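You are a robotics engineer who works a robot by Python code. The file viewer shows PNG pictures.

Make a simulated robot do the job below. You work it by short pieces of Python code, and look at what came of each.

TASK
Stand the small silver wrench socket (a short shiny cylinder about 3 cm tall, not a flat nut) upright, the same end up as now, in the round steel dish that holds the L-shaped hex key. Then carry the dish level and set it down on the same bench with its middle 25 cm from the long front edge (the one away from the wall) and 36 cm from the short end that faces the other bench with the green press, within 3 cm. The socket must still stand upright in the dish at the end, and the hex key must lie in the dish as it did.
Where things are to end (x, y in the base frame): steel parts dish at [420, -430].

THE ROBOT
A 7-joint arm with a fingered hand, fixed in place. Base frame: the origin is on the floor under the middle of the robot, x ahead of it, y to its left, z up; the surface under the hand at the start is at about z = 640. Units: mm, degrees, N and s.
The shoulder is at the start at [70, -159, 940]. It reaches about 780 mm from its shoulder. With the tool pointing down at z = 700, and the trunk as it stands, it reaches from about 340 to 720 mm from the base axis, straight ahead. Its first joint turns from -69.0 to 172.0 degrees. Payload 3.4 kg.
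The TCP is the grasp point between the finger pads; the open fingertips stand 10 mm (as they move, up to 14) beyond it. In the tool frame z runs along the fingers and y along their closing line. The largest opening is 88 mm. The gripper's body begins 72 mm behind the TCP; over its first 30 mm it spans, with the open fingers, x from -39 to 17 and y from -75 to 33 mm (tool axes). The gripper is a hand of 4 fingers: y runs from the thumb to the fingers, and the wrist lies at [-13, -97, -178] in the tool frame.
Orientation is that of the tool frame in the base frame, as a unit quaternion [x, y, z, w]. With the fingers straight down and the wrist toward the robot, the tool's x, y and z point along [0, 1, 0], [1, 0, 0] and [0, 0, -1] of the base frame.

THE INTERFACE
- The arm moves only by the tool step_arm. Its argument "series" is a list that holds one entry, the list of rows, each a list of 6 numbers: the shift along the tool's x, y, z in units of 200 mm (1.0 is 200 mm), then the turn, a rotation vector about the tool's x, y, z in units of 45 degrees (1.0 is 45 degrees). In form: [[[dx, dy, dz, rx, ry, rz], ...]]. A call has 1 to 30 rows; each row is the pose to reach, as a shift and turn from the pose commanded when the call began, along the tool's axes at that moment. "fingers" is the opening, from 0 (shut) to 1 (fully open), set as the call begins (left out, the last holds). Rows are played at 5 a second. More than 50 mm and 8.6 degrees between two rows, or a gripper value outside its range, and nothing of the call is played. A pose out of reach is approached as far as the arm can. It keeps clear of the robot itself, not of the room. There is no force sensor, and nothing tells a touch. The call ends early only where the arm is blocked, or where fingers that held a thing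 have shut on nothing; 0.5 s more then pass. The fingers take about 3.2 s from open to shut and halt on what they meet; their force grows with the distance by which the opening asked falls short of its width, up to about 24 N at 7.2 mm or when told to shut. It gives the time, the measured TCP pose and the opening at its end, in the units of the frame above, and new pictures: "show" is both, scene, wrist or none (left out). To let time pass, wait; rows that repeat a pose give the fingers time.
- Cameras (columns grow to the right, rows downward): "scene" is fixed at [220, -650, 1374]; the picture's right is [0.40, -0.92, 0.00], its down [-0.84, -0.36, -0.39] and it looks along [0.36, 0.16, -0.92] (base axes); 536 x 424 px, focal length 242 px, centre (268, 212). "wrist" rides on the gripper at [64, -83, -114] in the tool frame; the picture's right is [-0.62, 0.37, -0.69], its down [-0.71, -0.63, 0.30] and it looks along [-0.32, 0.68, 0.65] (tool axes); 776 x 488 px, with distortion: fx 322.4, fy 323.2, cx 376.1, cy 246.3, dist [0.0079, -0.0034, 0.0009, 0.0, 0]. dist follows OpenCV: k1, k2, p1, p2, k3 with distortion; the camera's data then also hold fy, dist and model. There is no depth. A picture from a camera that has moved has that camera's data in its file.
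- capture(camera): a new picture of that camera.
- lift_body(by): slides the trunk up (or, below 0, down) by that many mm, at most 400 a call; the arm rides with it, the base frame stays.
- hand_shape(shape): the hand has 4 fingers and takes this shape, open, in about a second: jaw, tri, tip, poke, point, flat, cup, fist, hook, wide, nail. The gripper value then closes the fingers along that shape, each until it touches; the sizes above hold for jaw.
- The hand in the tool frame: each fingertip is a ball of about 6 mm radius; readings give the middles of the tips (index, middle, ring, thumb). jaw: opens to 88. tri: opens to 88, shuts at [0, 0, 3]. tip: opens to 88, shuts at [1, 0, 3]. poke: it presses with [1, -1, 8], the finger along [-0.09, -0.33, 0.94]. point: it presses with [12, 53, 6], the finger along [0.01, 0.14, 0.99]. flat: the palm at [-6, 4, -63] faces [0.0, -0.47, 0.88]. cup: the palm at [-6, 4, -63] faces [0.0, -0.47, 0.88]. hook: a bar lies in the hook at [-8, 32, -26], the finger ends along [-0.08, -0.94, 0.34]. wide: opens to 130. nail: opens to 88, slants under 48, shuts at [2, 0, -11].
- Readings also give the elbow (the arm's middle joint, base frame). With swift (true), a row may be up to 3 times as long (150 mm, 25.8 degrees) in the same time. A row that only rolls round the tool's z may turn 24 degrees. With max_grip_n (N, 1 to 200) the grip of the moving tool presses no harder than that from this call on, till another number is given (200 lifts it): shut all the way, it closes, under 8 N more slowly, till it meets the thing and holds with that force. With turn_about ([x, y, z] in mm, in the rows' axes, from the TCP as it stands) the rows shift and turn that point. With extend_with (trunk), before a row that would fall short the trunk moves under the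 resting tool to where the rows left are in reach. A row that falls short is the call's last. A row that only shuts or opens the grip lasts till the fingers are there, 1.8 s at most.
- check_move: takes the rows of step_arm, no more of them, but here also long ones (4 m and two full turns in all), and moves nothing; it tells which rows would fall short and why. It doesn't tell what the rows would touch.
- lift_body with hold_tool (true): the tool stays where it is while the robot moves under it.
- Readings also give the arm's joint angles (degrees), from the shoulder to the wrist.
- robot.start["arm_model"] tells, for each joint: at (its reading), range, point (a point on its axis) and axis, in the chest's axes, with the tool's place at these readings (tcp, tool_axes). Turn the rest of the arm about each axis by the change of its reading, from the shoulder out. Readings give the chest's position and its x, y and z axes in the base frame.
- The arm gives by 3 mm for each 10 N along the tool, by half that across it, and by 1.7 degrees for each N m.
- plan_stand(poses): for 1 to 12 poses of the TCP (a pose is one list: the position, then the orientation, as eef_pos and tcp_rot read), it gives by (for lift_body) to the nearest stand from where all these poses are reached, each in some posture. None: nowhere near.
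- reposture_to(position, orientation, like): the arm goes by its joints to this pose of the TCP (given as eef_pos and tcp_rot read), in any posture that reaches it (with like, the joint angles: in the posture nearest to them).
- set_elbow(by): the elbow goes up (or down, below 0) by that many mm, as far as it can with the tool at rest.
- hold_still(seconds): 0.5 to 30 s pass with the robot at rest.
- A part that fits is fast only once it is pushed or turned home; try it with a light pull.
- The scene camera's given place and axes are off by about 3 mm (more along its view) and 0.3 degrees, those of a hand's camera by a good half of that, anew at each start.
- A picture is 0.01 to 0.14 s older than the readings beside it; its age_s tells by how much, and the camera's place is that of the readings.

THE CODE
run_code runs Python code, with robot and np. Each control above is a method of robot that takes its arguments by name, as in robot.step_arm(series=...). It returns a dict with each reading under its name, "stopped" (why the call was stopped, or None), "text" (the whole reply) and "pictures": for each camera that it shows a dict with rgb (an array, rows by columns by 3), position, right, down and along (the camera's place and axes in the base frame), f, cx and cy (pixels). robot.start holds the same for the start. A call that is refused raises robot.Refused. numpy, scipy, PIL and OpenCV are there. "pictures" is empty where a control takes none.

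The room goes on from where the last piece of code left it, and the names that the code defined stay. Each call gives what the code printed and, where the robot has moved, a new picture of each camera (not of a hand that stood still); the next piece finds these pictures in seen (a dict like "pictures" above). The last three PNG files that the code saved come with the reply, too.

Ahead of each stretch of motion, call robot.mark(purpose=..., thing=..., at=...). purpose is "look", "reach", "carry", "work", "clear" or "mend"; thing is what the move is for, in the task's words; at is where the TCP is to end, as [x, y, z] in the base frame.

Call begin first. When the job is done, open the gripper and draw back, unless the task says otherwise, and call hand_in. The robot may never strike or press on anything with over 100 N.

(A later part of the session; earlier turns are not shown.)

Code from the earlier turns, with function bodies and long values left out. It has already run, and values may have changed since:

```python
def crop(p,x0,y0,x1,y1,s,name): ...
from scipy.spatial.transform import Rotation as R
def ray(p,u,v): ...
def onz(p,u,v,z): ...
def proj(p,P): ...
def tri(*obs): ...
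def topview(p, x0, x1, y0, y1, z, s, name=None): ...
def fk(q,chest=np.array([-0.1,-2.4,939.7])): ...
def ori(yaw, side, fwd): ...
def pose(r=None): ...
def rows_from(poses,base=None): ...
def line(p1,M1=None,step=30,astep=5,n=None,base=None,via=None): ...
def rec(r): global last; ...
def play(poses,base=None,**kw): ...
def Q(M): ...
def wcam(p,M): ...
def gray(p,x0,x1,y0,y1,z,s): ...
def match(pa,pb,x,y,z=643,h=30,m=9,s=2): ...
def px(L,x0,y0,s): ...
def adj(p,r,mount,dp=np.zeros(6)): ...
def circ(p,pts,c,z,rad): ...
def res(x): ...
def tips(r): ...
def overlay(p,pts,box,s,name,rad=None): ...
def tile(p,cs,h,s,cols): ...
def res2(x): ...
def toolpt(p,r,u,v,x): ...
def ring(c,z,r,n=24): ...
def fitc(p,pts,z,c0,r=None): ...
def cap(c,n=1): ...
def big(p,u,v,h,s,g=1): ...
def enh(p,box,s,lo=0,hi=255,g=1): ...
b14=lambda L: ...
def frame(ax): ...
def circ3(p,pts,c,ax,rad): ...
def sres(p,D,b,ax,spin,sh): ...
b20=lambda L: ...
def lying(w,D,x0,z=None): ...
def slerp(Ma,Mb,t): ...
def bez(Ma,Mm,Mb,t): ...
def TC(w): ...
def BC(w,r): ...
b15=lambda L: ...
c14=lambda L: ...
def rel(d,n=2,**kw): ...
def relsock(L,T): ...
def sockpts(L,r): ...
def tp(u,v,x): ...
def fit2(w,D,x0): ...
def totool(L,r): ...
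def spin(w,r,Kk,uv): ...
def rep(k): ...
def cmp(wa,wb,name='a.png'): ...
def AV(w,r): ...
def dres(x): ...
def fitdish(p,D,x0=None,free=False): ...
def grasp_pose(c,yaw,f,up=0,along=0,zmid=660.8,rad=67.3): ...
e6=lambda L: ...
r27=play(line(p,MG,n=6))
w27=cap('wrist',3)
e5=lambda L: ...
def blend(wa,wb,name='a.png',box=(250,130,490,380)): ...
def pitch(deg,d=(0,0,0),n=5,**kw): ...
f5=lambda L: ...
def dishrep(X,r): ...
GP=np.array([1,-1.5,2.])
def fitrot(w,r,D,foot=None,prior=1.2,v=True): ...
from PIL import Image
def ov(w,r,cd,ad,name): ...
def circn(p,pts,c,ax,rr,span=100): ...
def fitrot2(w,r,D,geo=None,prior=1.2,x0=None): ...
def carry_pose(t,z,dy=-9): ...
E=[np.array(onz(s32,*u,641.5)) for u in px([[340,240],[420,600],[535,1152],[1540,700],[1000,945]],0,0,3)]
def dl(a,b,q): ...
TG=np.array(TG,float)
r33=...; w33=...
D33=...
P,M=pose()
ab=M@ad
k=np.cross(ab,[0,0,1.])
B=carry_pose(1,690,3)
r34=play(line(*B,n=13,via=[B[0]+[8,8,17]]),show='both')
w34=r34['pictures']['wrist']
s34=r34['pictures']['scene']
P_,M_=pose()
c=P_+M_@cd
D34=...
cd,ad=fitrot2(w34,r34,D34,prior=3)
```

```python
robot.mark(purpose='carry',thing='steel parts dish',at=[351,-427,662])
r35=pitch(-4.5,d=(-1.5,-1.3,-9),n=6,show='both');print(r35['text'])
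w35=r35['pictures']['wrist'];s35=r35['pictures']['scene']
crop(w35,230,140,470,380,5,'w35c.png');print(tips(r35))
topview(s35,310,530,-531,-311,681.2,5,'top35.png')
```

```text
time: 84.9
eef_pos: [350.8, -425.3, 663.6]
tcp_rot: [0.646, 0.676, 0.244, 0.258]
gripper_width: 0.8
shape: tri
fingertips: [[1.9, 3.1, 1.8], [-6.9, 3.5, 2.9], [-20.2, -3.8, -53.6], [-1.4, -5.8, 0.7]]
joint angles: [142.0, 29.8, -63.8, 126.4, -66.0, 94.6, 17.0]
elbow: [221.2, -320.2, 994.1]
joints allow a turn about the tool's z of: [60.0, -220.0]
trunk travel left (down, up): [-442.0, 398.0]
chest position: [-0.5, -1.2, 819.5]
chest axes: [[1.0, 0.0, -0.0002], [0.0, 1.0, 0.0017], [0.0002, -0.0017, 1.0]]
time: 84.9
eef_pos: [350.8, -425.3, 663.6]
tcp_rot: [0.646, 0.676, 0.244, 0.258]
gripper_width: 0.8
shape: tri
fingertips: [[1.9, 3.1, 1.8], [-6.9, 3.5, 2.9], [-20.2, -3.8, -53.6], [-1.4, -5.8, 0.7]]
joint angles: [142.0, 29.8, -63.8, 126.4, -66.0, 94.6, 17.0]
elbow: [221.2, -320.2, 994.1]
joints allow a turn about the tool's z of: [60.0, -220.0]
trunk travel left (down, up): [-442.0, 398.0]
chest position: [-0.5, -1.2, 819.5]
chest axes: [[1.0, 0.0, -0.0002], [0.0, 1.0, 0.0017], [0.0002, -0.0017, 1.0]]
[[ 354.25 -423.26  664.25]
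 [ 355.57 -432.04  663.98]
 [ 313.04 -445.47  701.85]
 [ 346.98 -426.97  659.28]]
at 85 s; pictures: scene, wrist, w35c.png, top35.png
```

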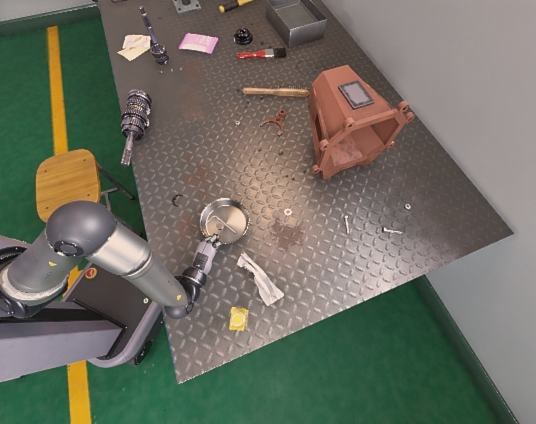

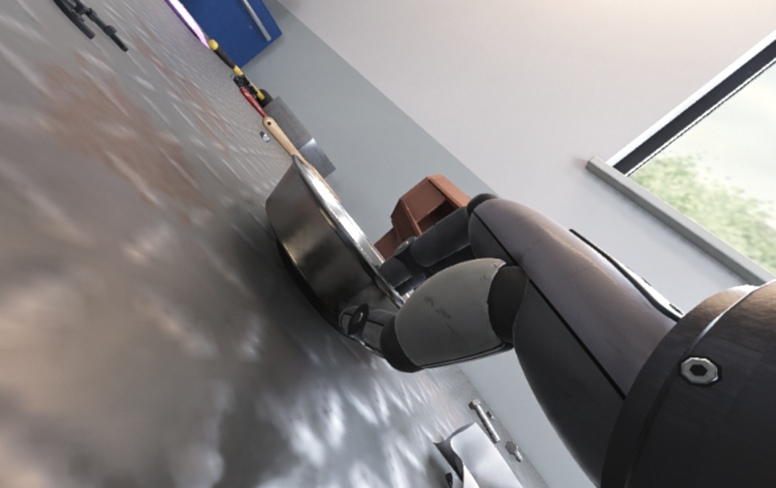

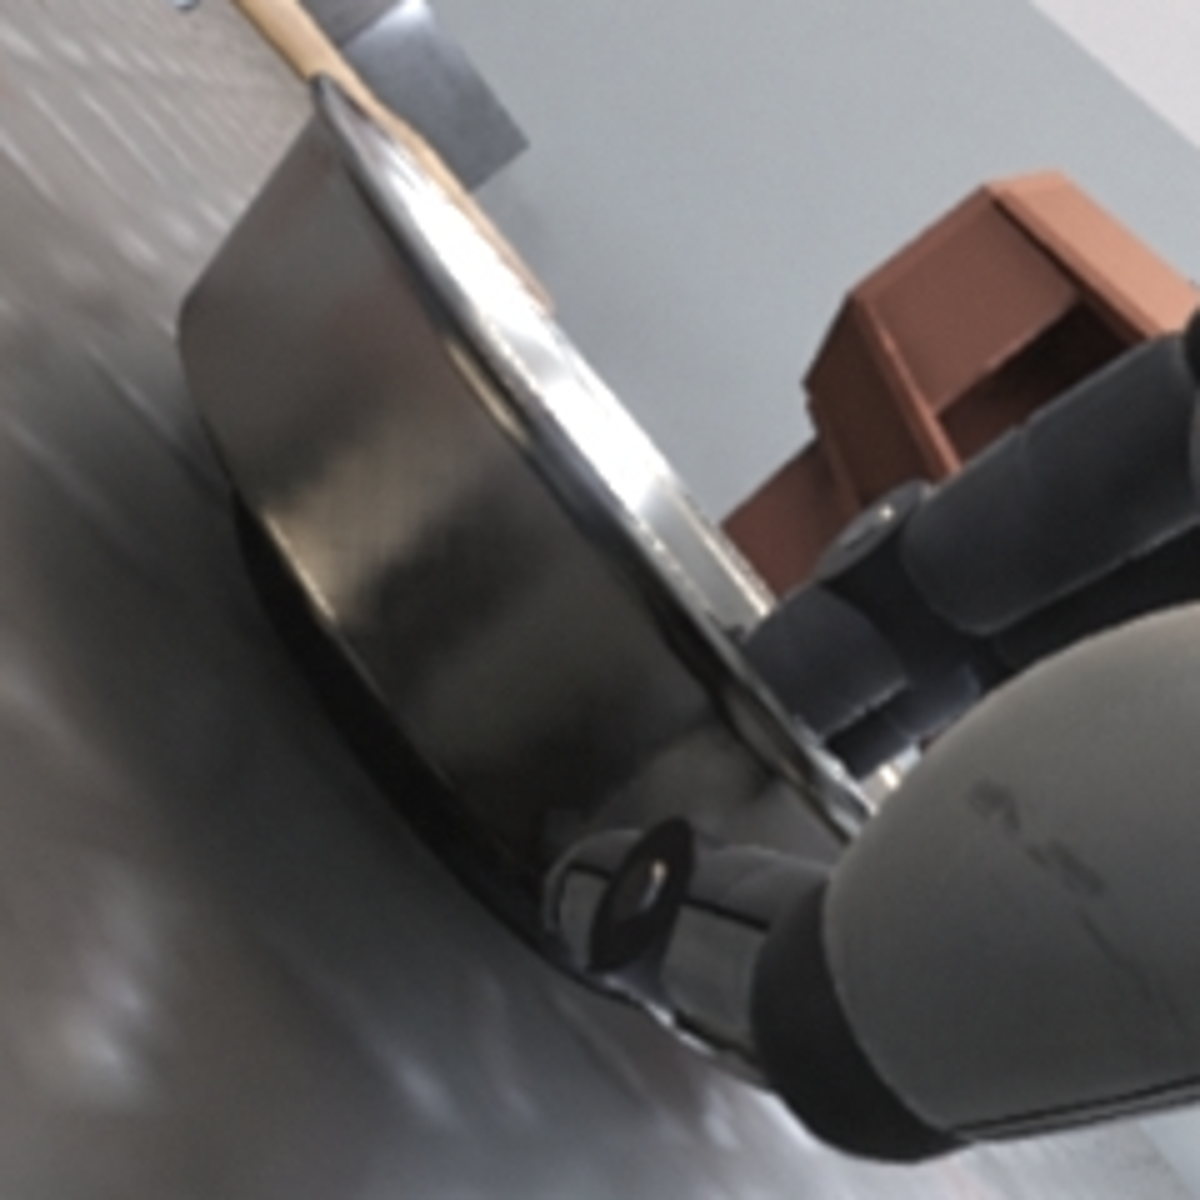

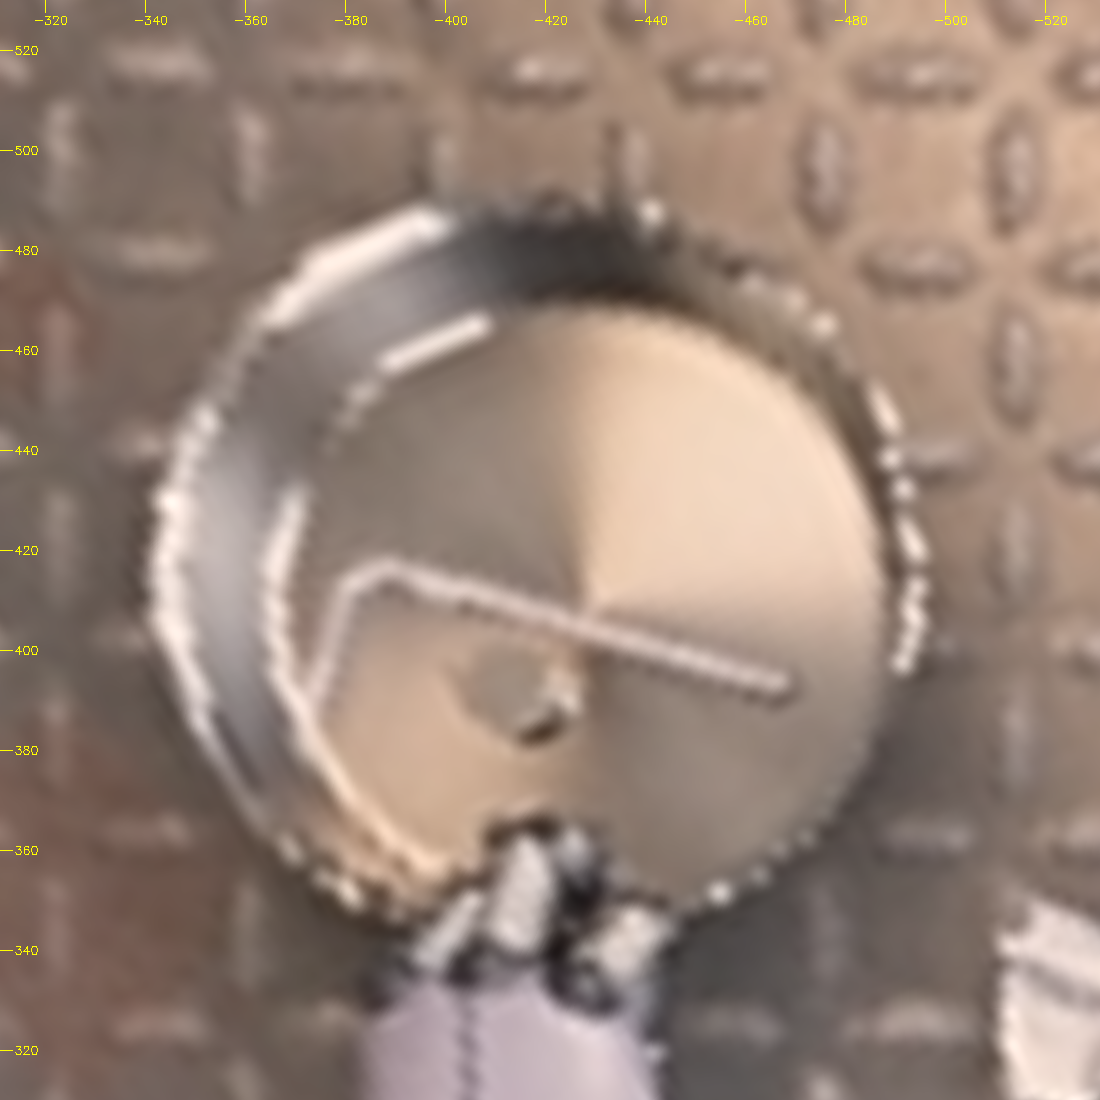

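```python
D35=dict(rim=f5([[316,76],[360,105],[420,160],[500,255],[580,352],[660,450],[720,530],[770,600],[345,145],[400,235],[470,325],[560,435],[650,540],[750,670],[860,800]]),
 bot=f5([[180,355],[198,410],[235,490],[280,570],[335,645],[400,735],[470,820],[650,1015],[710,1058],[765,1092]]))
x=fitdish(BC(w35,r35),D35,x0=np.r_[418,-427,681,0,0.],free=True)
x=fitdish(BC(w35,r35),D35,x0=np.r_[418,-427,681,0,0.])
```

```text
rim centre [ 414.63 -425.76  683.01] tilt [-0.58  0.6 ] sd [1.04 0.43 0.29] [0.16 0.27] 1.04
rim centre [ 414.96 -425.25  682.83] tilt [-0.54  0.22] sd [1.03 0.69 0.26] [0.15 0.27] 1.11
at 85 s; pictures: none, as the robot has not moved
```

```python
P,M=pose();u=np.array([-np.sin(np.radians(18)),0,np.cos(np.radians(18))])
end=P+125*u
robot.mark(purpose='clear',thing='steel parts dish',at=end.round().tolist())
r36=rec(robot.step_arm(series=[[[0]*6]],fingers=19/88,show='wrist'));print(r36['text']);print(tips(r36))
w36=r36['pictures']['wrist'];crop(w36,230,140,470,380,5,'w36c.png')
if r36['gripper_width']>16 and not r36['stopped']:
    P,M=pose()
    r37=play(line(P+125*u,M,n=11),show='both');print(r37['text'])
    w37=r37['pictures']['wrist'];s37=r37['pictures']['scene']
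    topview(s37,310,530,-531,-311,681.2,5,'top37.png')
```

```text
time: 86.5
eef_pos: [350.0, -426.5, 662.1]
tcp_rot: [0.646, 0.675, 0.245, 0.258]
gripper_width: 18.9
shape: tri
fingertips: [[6.1, 15.5, 2.6], [-8.3, 15.0, 3.8], [-21.5, -6.5, -46.8], [0.5, -16.1, 1.3]]
joint angles: [142.0, 30.1, -63.7, 126.3, -65.9, 94.6, 17.0]
elbow: [218.9, -321.3, 995.0]
joints allow a turn about the tool's z of: [60.0, -220.0]
trunk travel left (down, up): [-442.0, 398.0]
chest position: [0.0, -1.5, 819.2]
chest axes: [[1.0, 0.0, -0.0001], [0.0, 1.0, 0.0017], [0.0001, -0.0017, 1.0]]
time: 86.5
eef_pos: [350.0, -426.5, 662.1]
tcp_rot: [0.646, 0.675, 0.245, 0.258]
gripper_width: 18.9
shape: tri
fingertips: [[6.1, 15.5, 2.6], [-8.3, 15.0, 3.8], [-21.5, -6.5, -46.8], [0.5, -16.1, 1.3]]
joint angles: [142.0, 30.1, -63.7, 126.3, -65.9, 94.6, 17.0]
elbow: [218.9, -321.3, 995.0]
joints allow a turn about the tool's z of: [60.0, -220.0]
trunk travel left (down, up): [-442.0, 398.0]
chest position: [0.0, -1.5, 819.2]
chest axes: [[1.0, 0.0, -0.0001], [0.0, 1.0, 0.0017], [0.0001, -0.0017, 1.0]]
[[ 363.1  -419.72  670.26]
 [ 363.98 -434.13  669.49]
 [ 314.71 -448.15  693.41]
 [ 338.84 -426.73  650.42]]
time: 89.1
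eef_pos: [311.6, -425.7, 781.7]
tcp_rot: [0.646, 0.675, 0.245, 0.258]
gripper_width: 18.7
shape: tri
fingertips: [[6.1, 15.5, 2.6], [-6.9, 15.9, 3.0], [-21.5, -6.5, -46.8], [0.5, -16.1, 1.3]]
joint angles: [151.8, 11.6, -83.3, 131.2, -76.6, 99.3, 34.9]
elbow: [200.8, -245.0, 1055.2]
joints allow a turn about the tool's z of: [30.0, -190.0]
trunk travel left (down, up): [-442.0, 398.0]
chest position: [-0.1, -1.3, 819.2]
chest axes: [[1.0, 0.0, 0.0], [0.0, 1.0, 0.0015], [0.0, -0.0015, 1.0]]
time: 89.1
eef_pos: [311.6, -425.7, 781.7]
tcp_rot: [0.646, 0.675, 0.245, 0.258]
gripper_width: 18.7
shape: tri
fingertips: [[6.1, 15.5, 2.6], [-6.9, 15.9, 3.0], [-21.5, -6.5, -46.8], [0.5, -16.1, 1.3]]
joint angles: [151.8, 11.6, -83.3, 131.2, -76.6, 99.3, 34.9]
elbow: [200.8, -245.0, 1055.2]
joints allow a turn about the tool's z of: [30.0, -190.0]
trunk travel left (down, up): [-442.0, 398.0]
chest position: [-0.1, -1.3, 819.2]
chest axes: [[1.0, 0.0, 0.0], [0.0, 1.0, 0.0015], [0.0, -0.0015, 1.0]]
at 89 s; pictures: scene, wrist, w36c.png, top37.png
```

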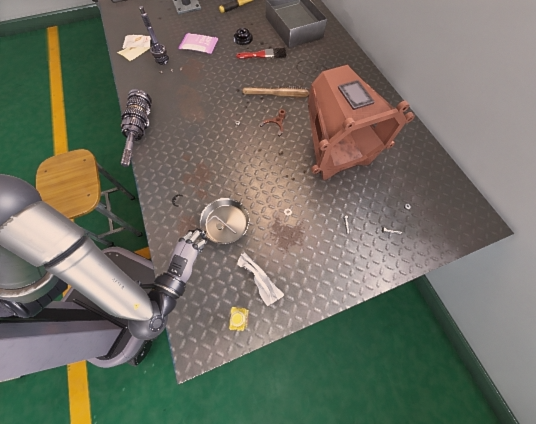

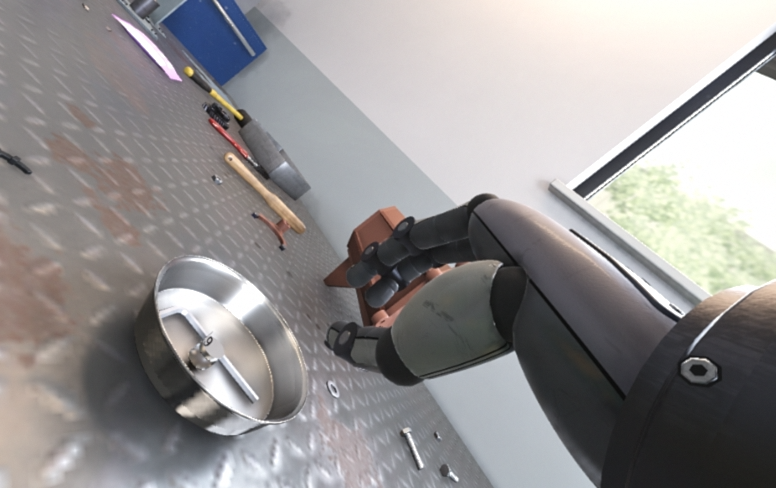

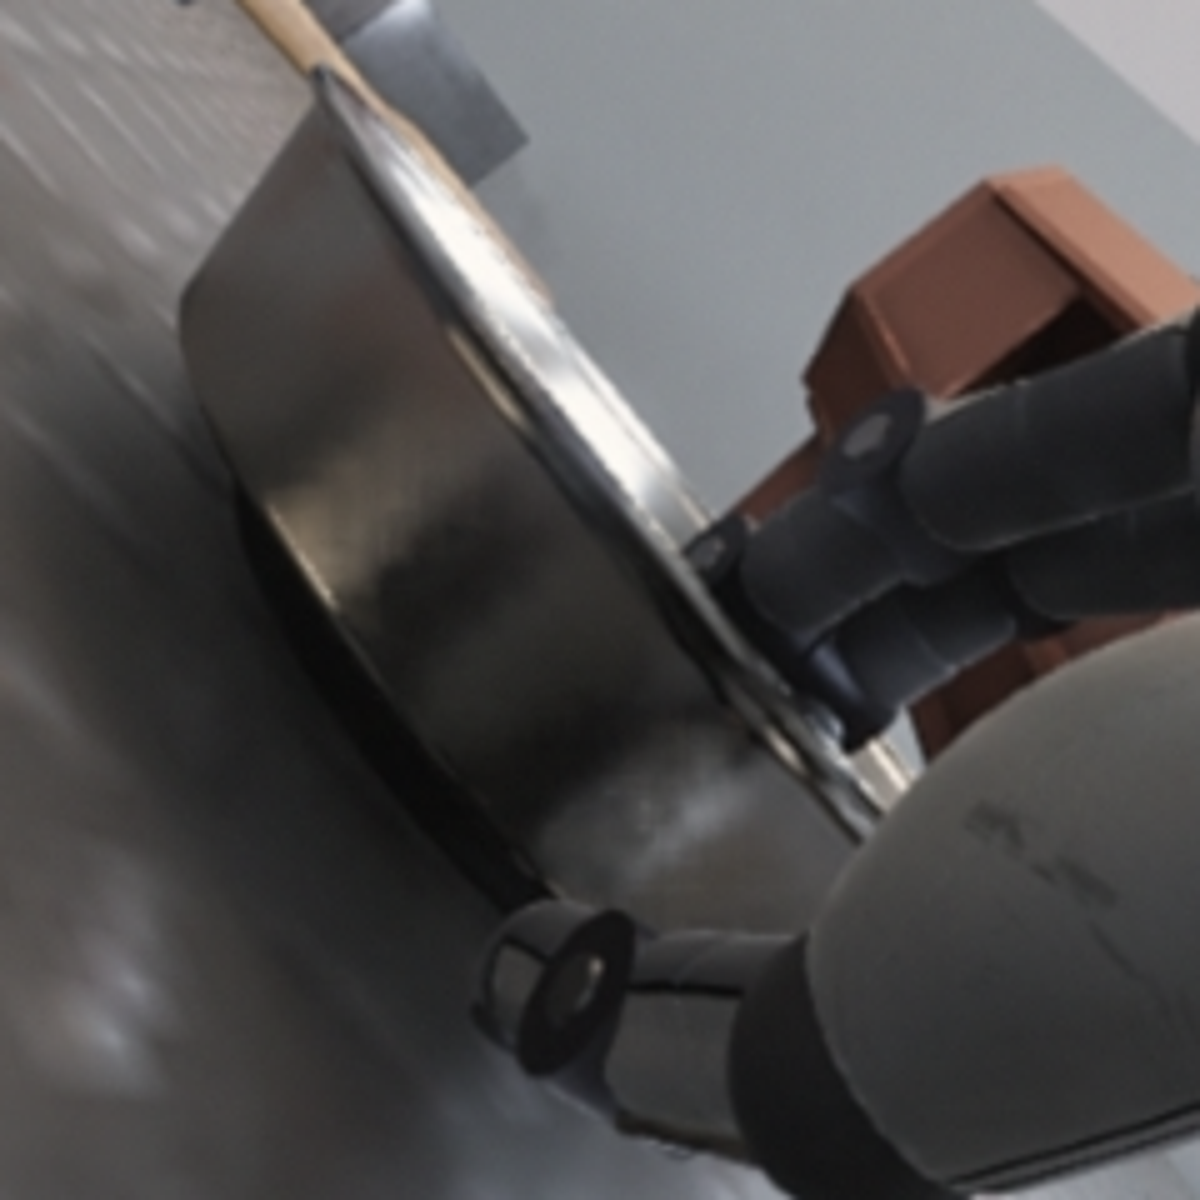

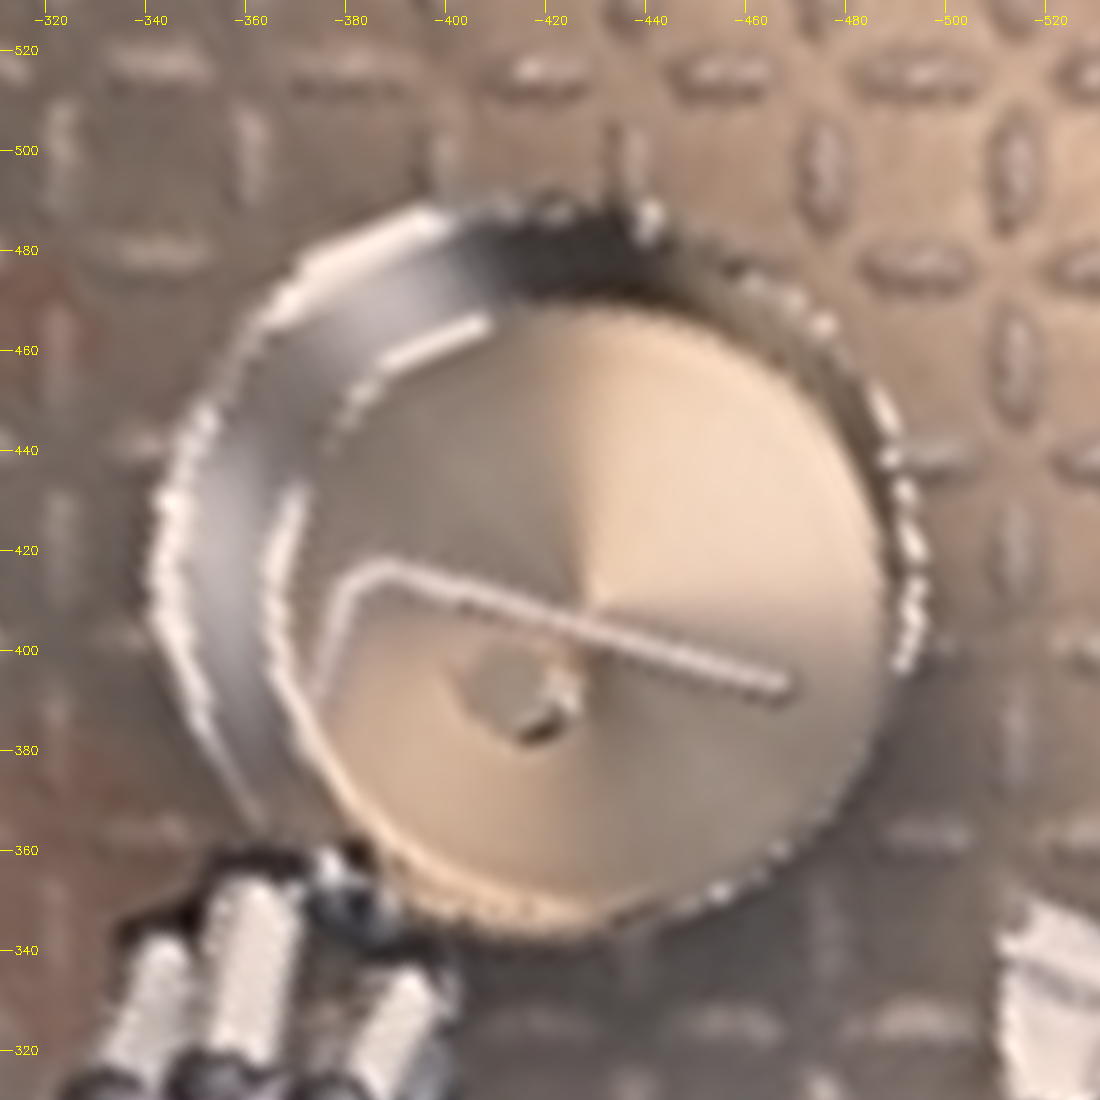

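```python
im=Image.fromarray(w37['rgb'][240:450,120:330]).resize((1260,1260),Image.BICUBIC);im.save('w37c.png')
s0=robot.start['pictures']['scene']
a=s0['rgb'].astype(float);b=s37['rgb'].astype(float)
Image.fromarray(np.hstack([a,b]).astype('uint8')).resize((2144,848),Image.BICUBIC).save('cmp.png')
topview(s0,690,910,-176,44,681.2,5,'top0.png')
q=np.array([416.,-418.]);print('edges',dl(E[0],E[2],q),dl(E[2],E[3],q))
```

```text
edges -245.7464829875608 -363.81020031637325
at 89 s; pictures: w37c.png, top0.png
```

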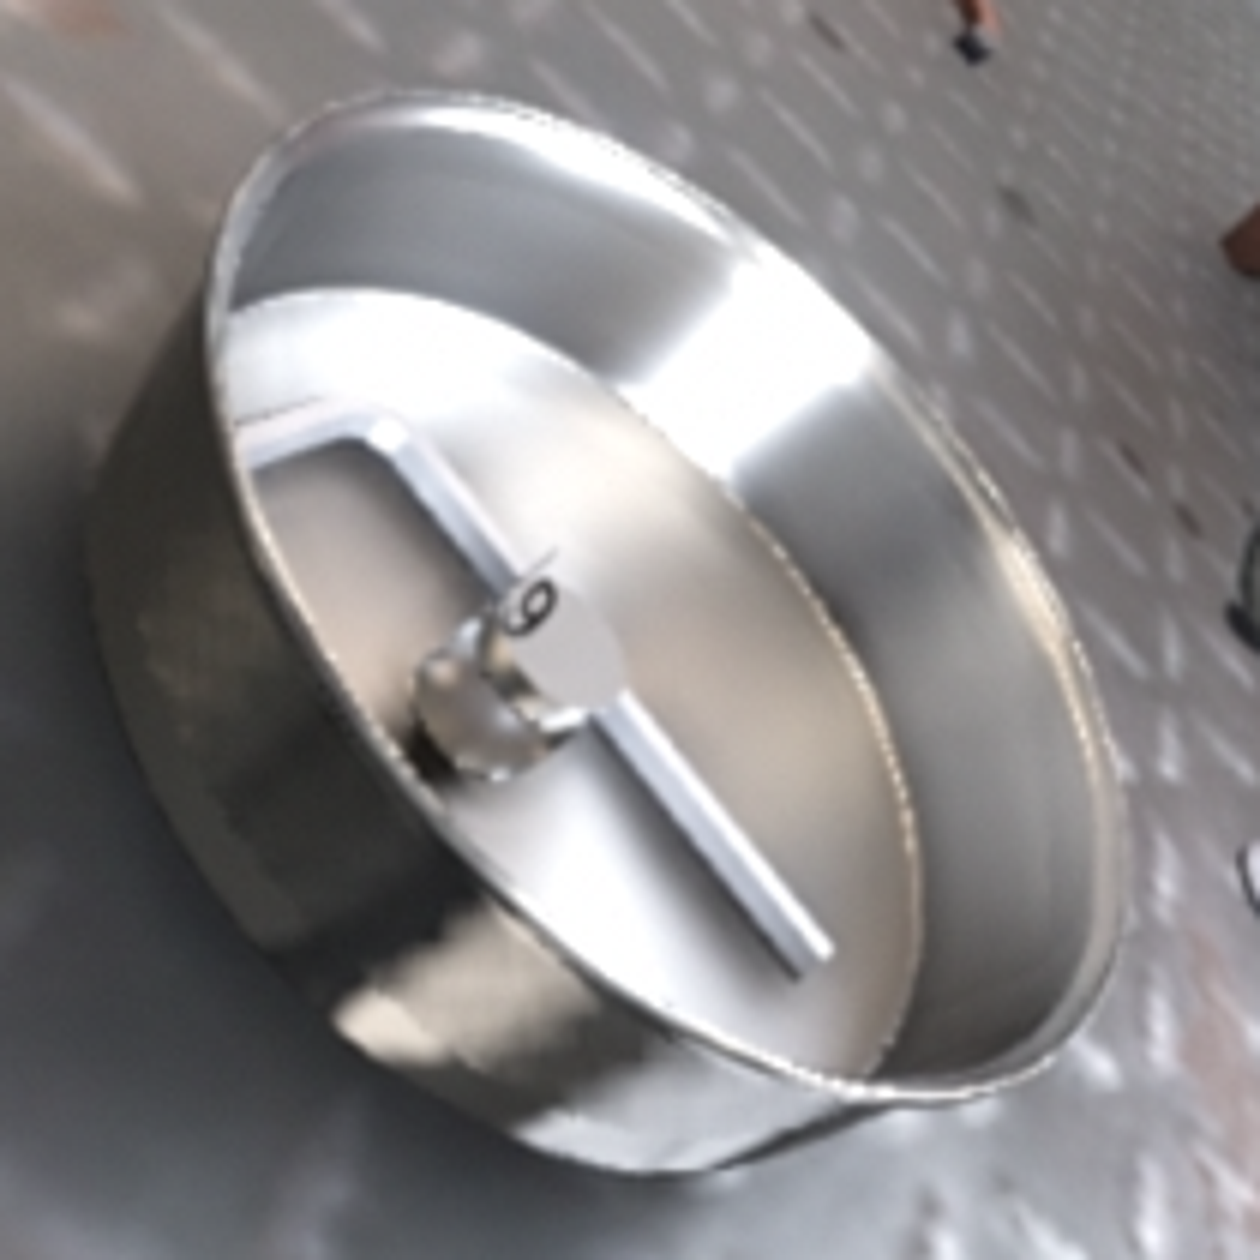

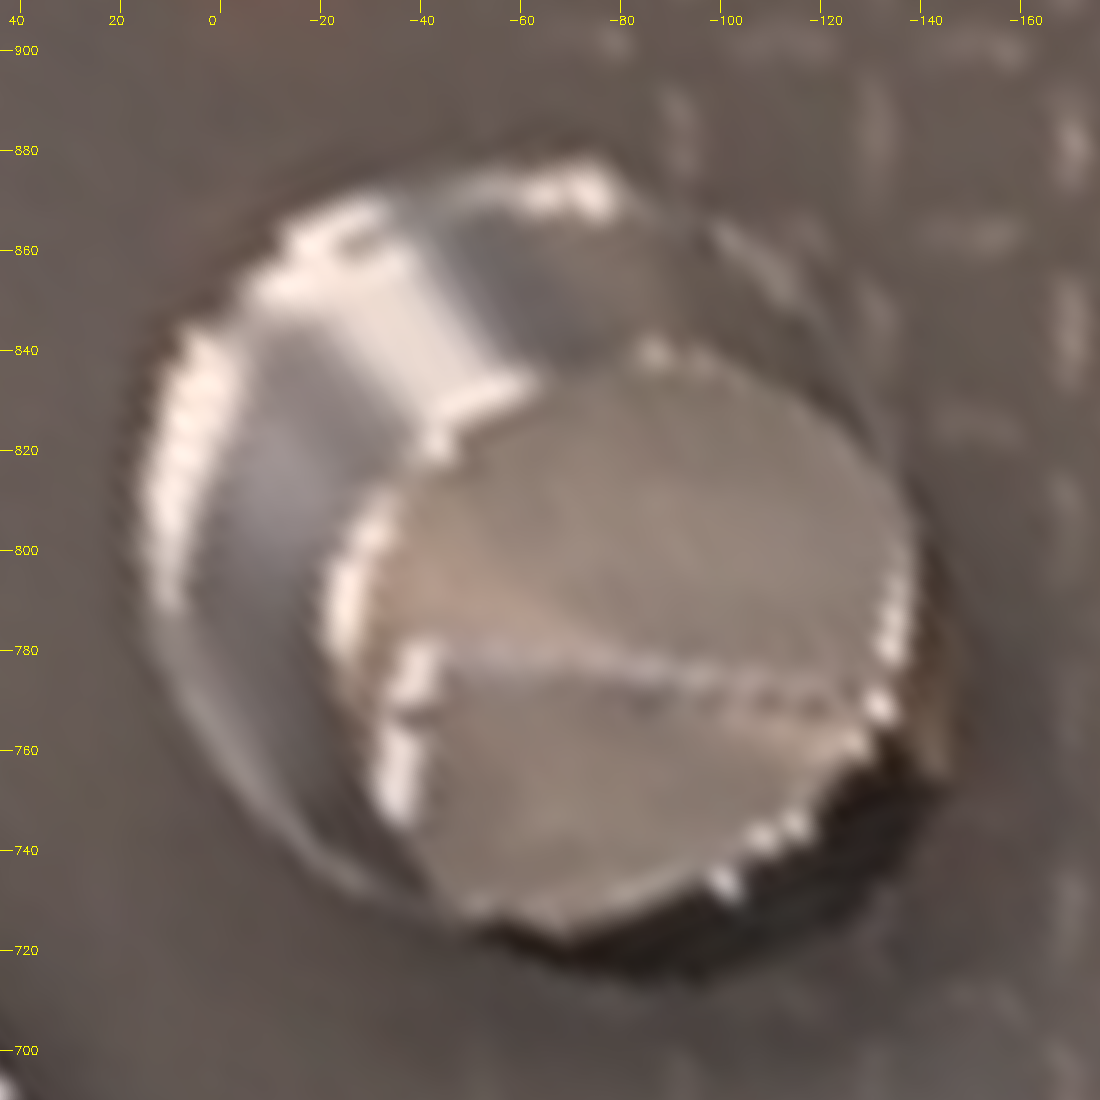

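```python
Image.fromarray(np.hstack([a,b]).astype('uint8')).resize((1608,636),Image.BICUBIC).save('cmp.png')
D37=dict(rim=px([[400,92],[560,115],[740,225],[900,380],[1030,550],[1120,780],[1110,980],[980,1098],[850,1092],[650,1015],[480,865],[330,670],[230,470],[208,300],[270,150]],120,240,6),
 flo=px([[350,288],[480,315],[620,390],[760,520],[860,680],[918,860],[905,1020]],120,240,6))
x=fitdish(BC(w37,r37),D37,x0=np.r_[418,-427,681,0,0.],free=True);print(np.linalg.norm(x[:2]-TG))
```

```text
rim centre [ 415.97 -426.06  681.57] tilt [-0.52 -0.41] sd [0.92 0.35 0.57] [0.23 0.23] 0.76
5.639161516276677
at 89 s; pictures: cmp.png
```

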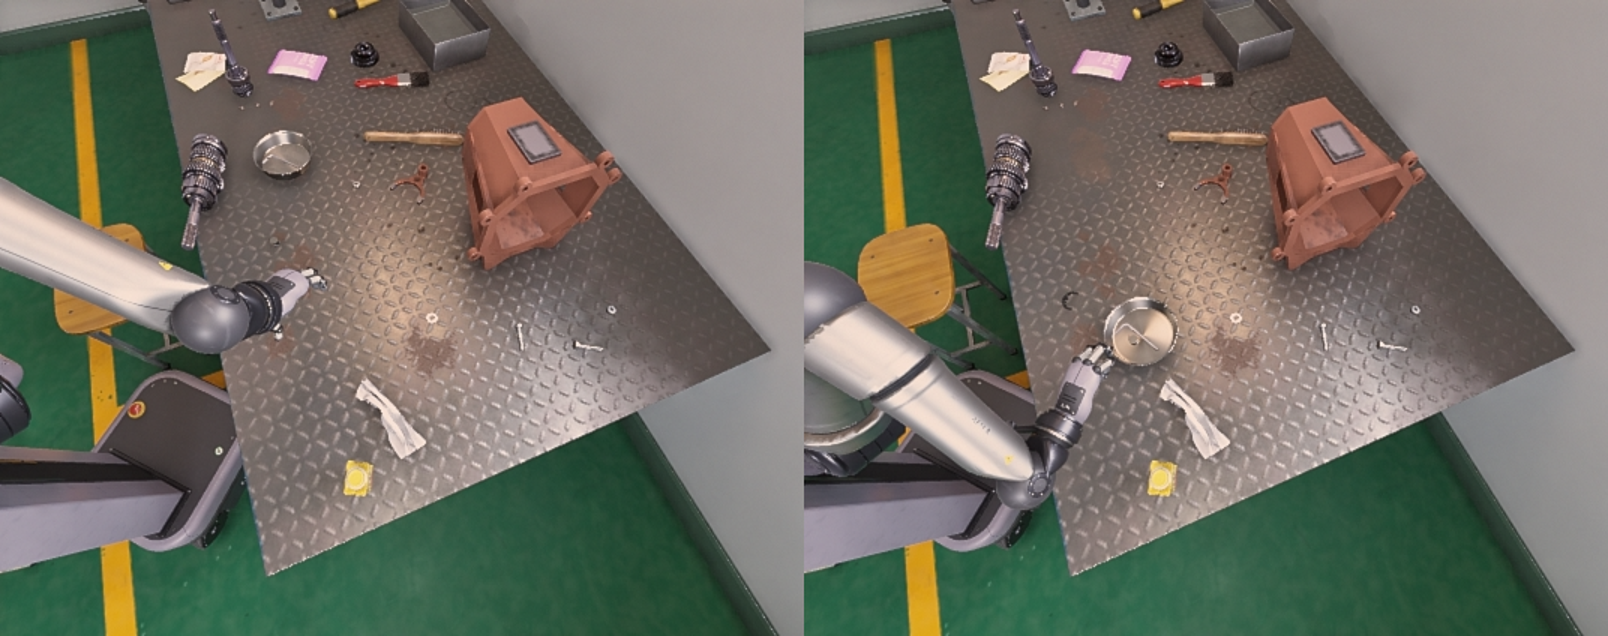

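Request:
hand_in()

```text
Handed in.
```

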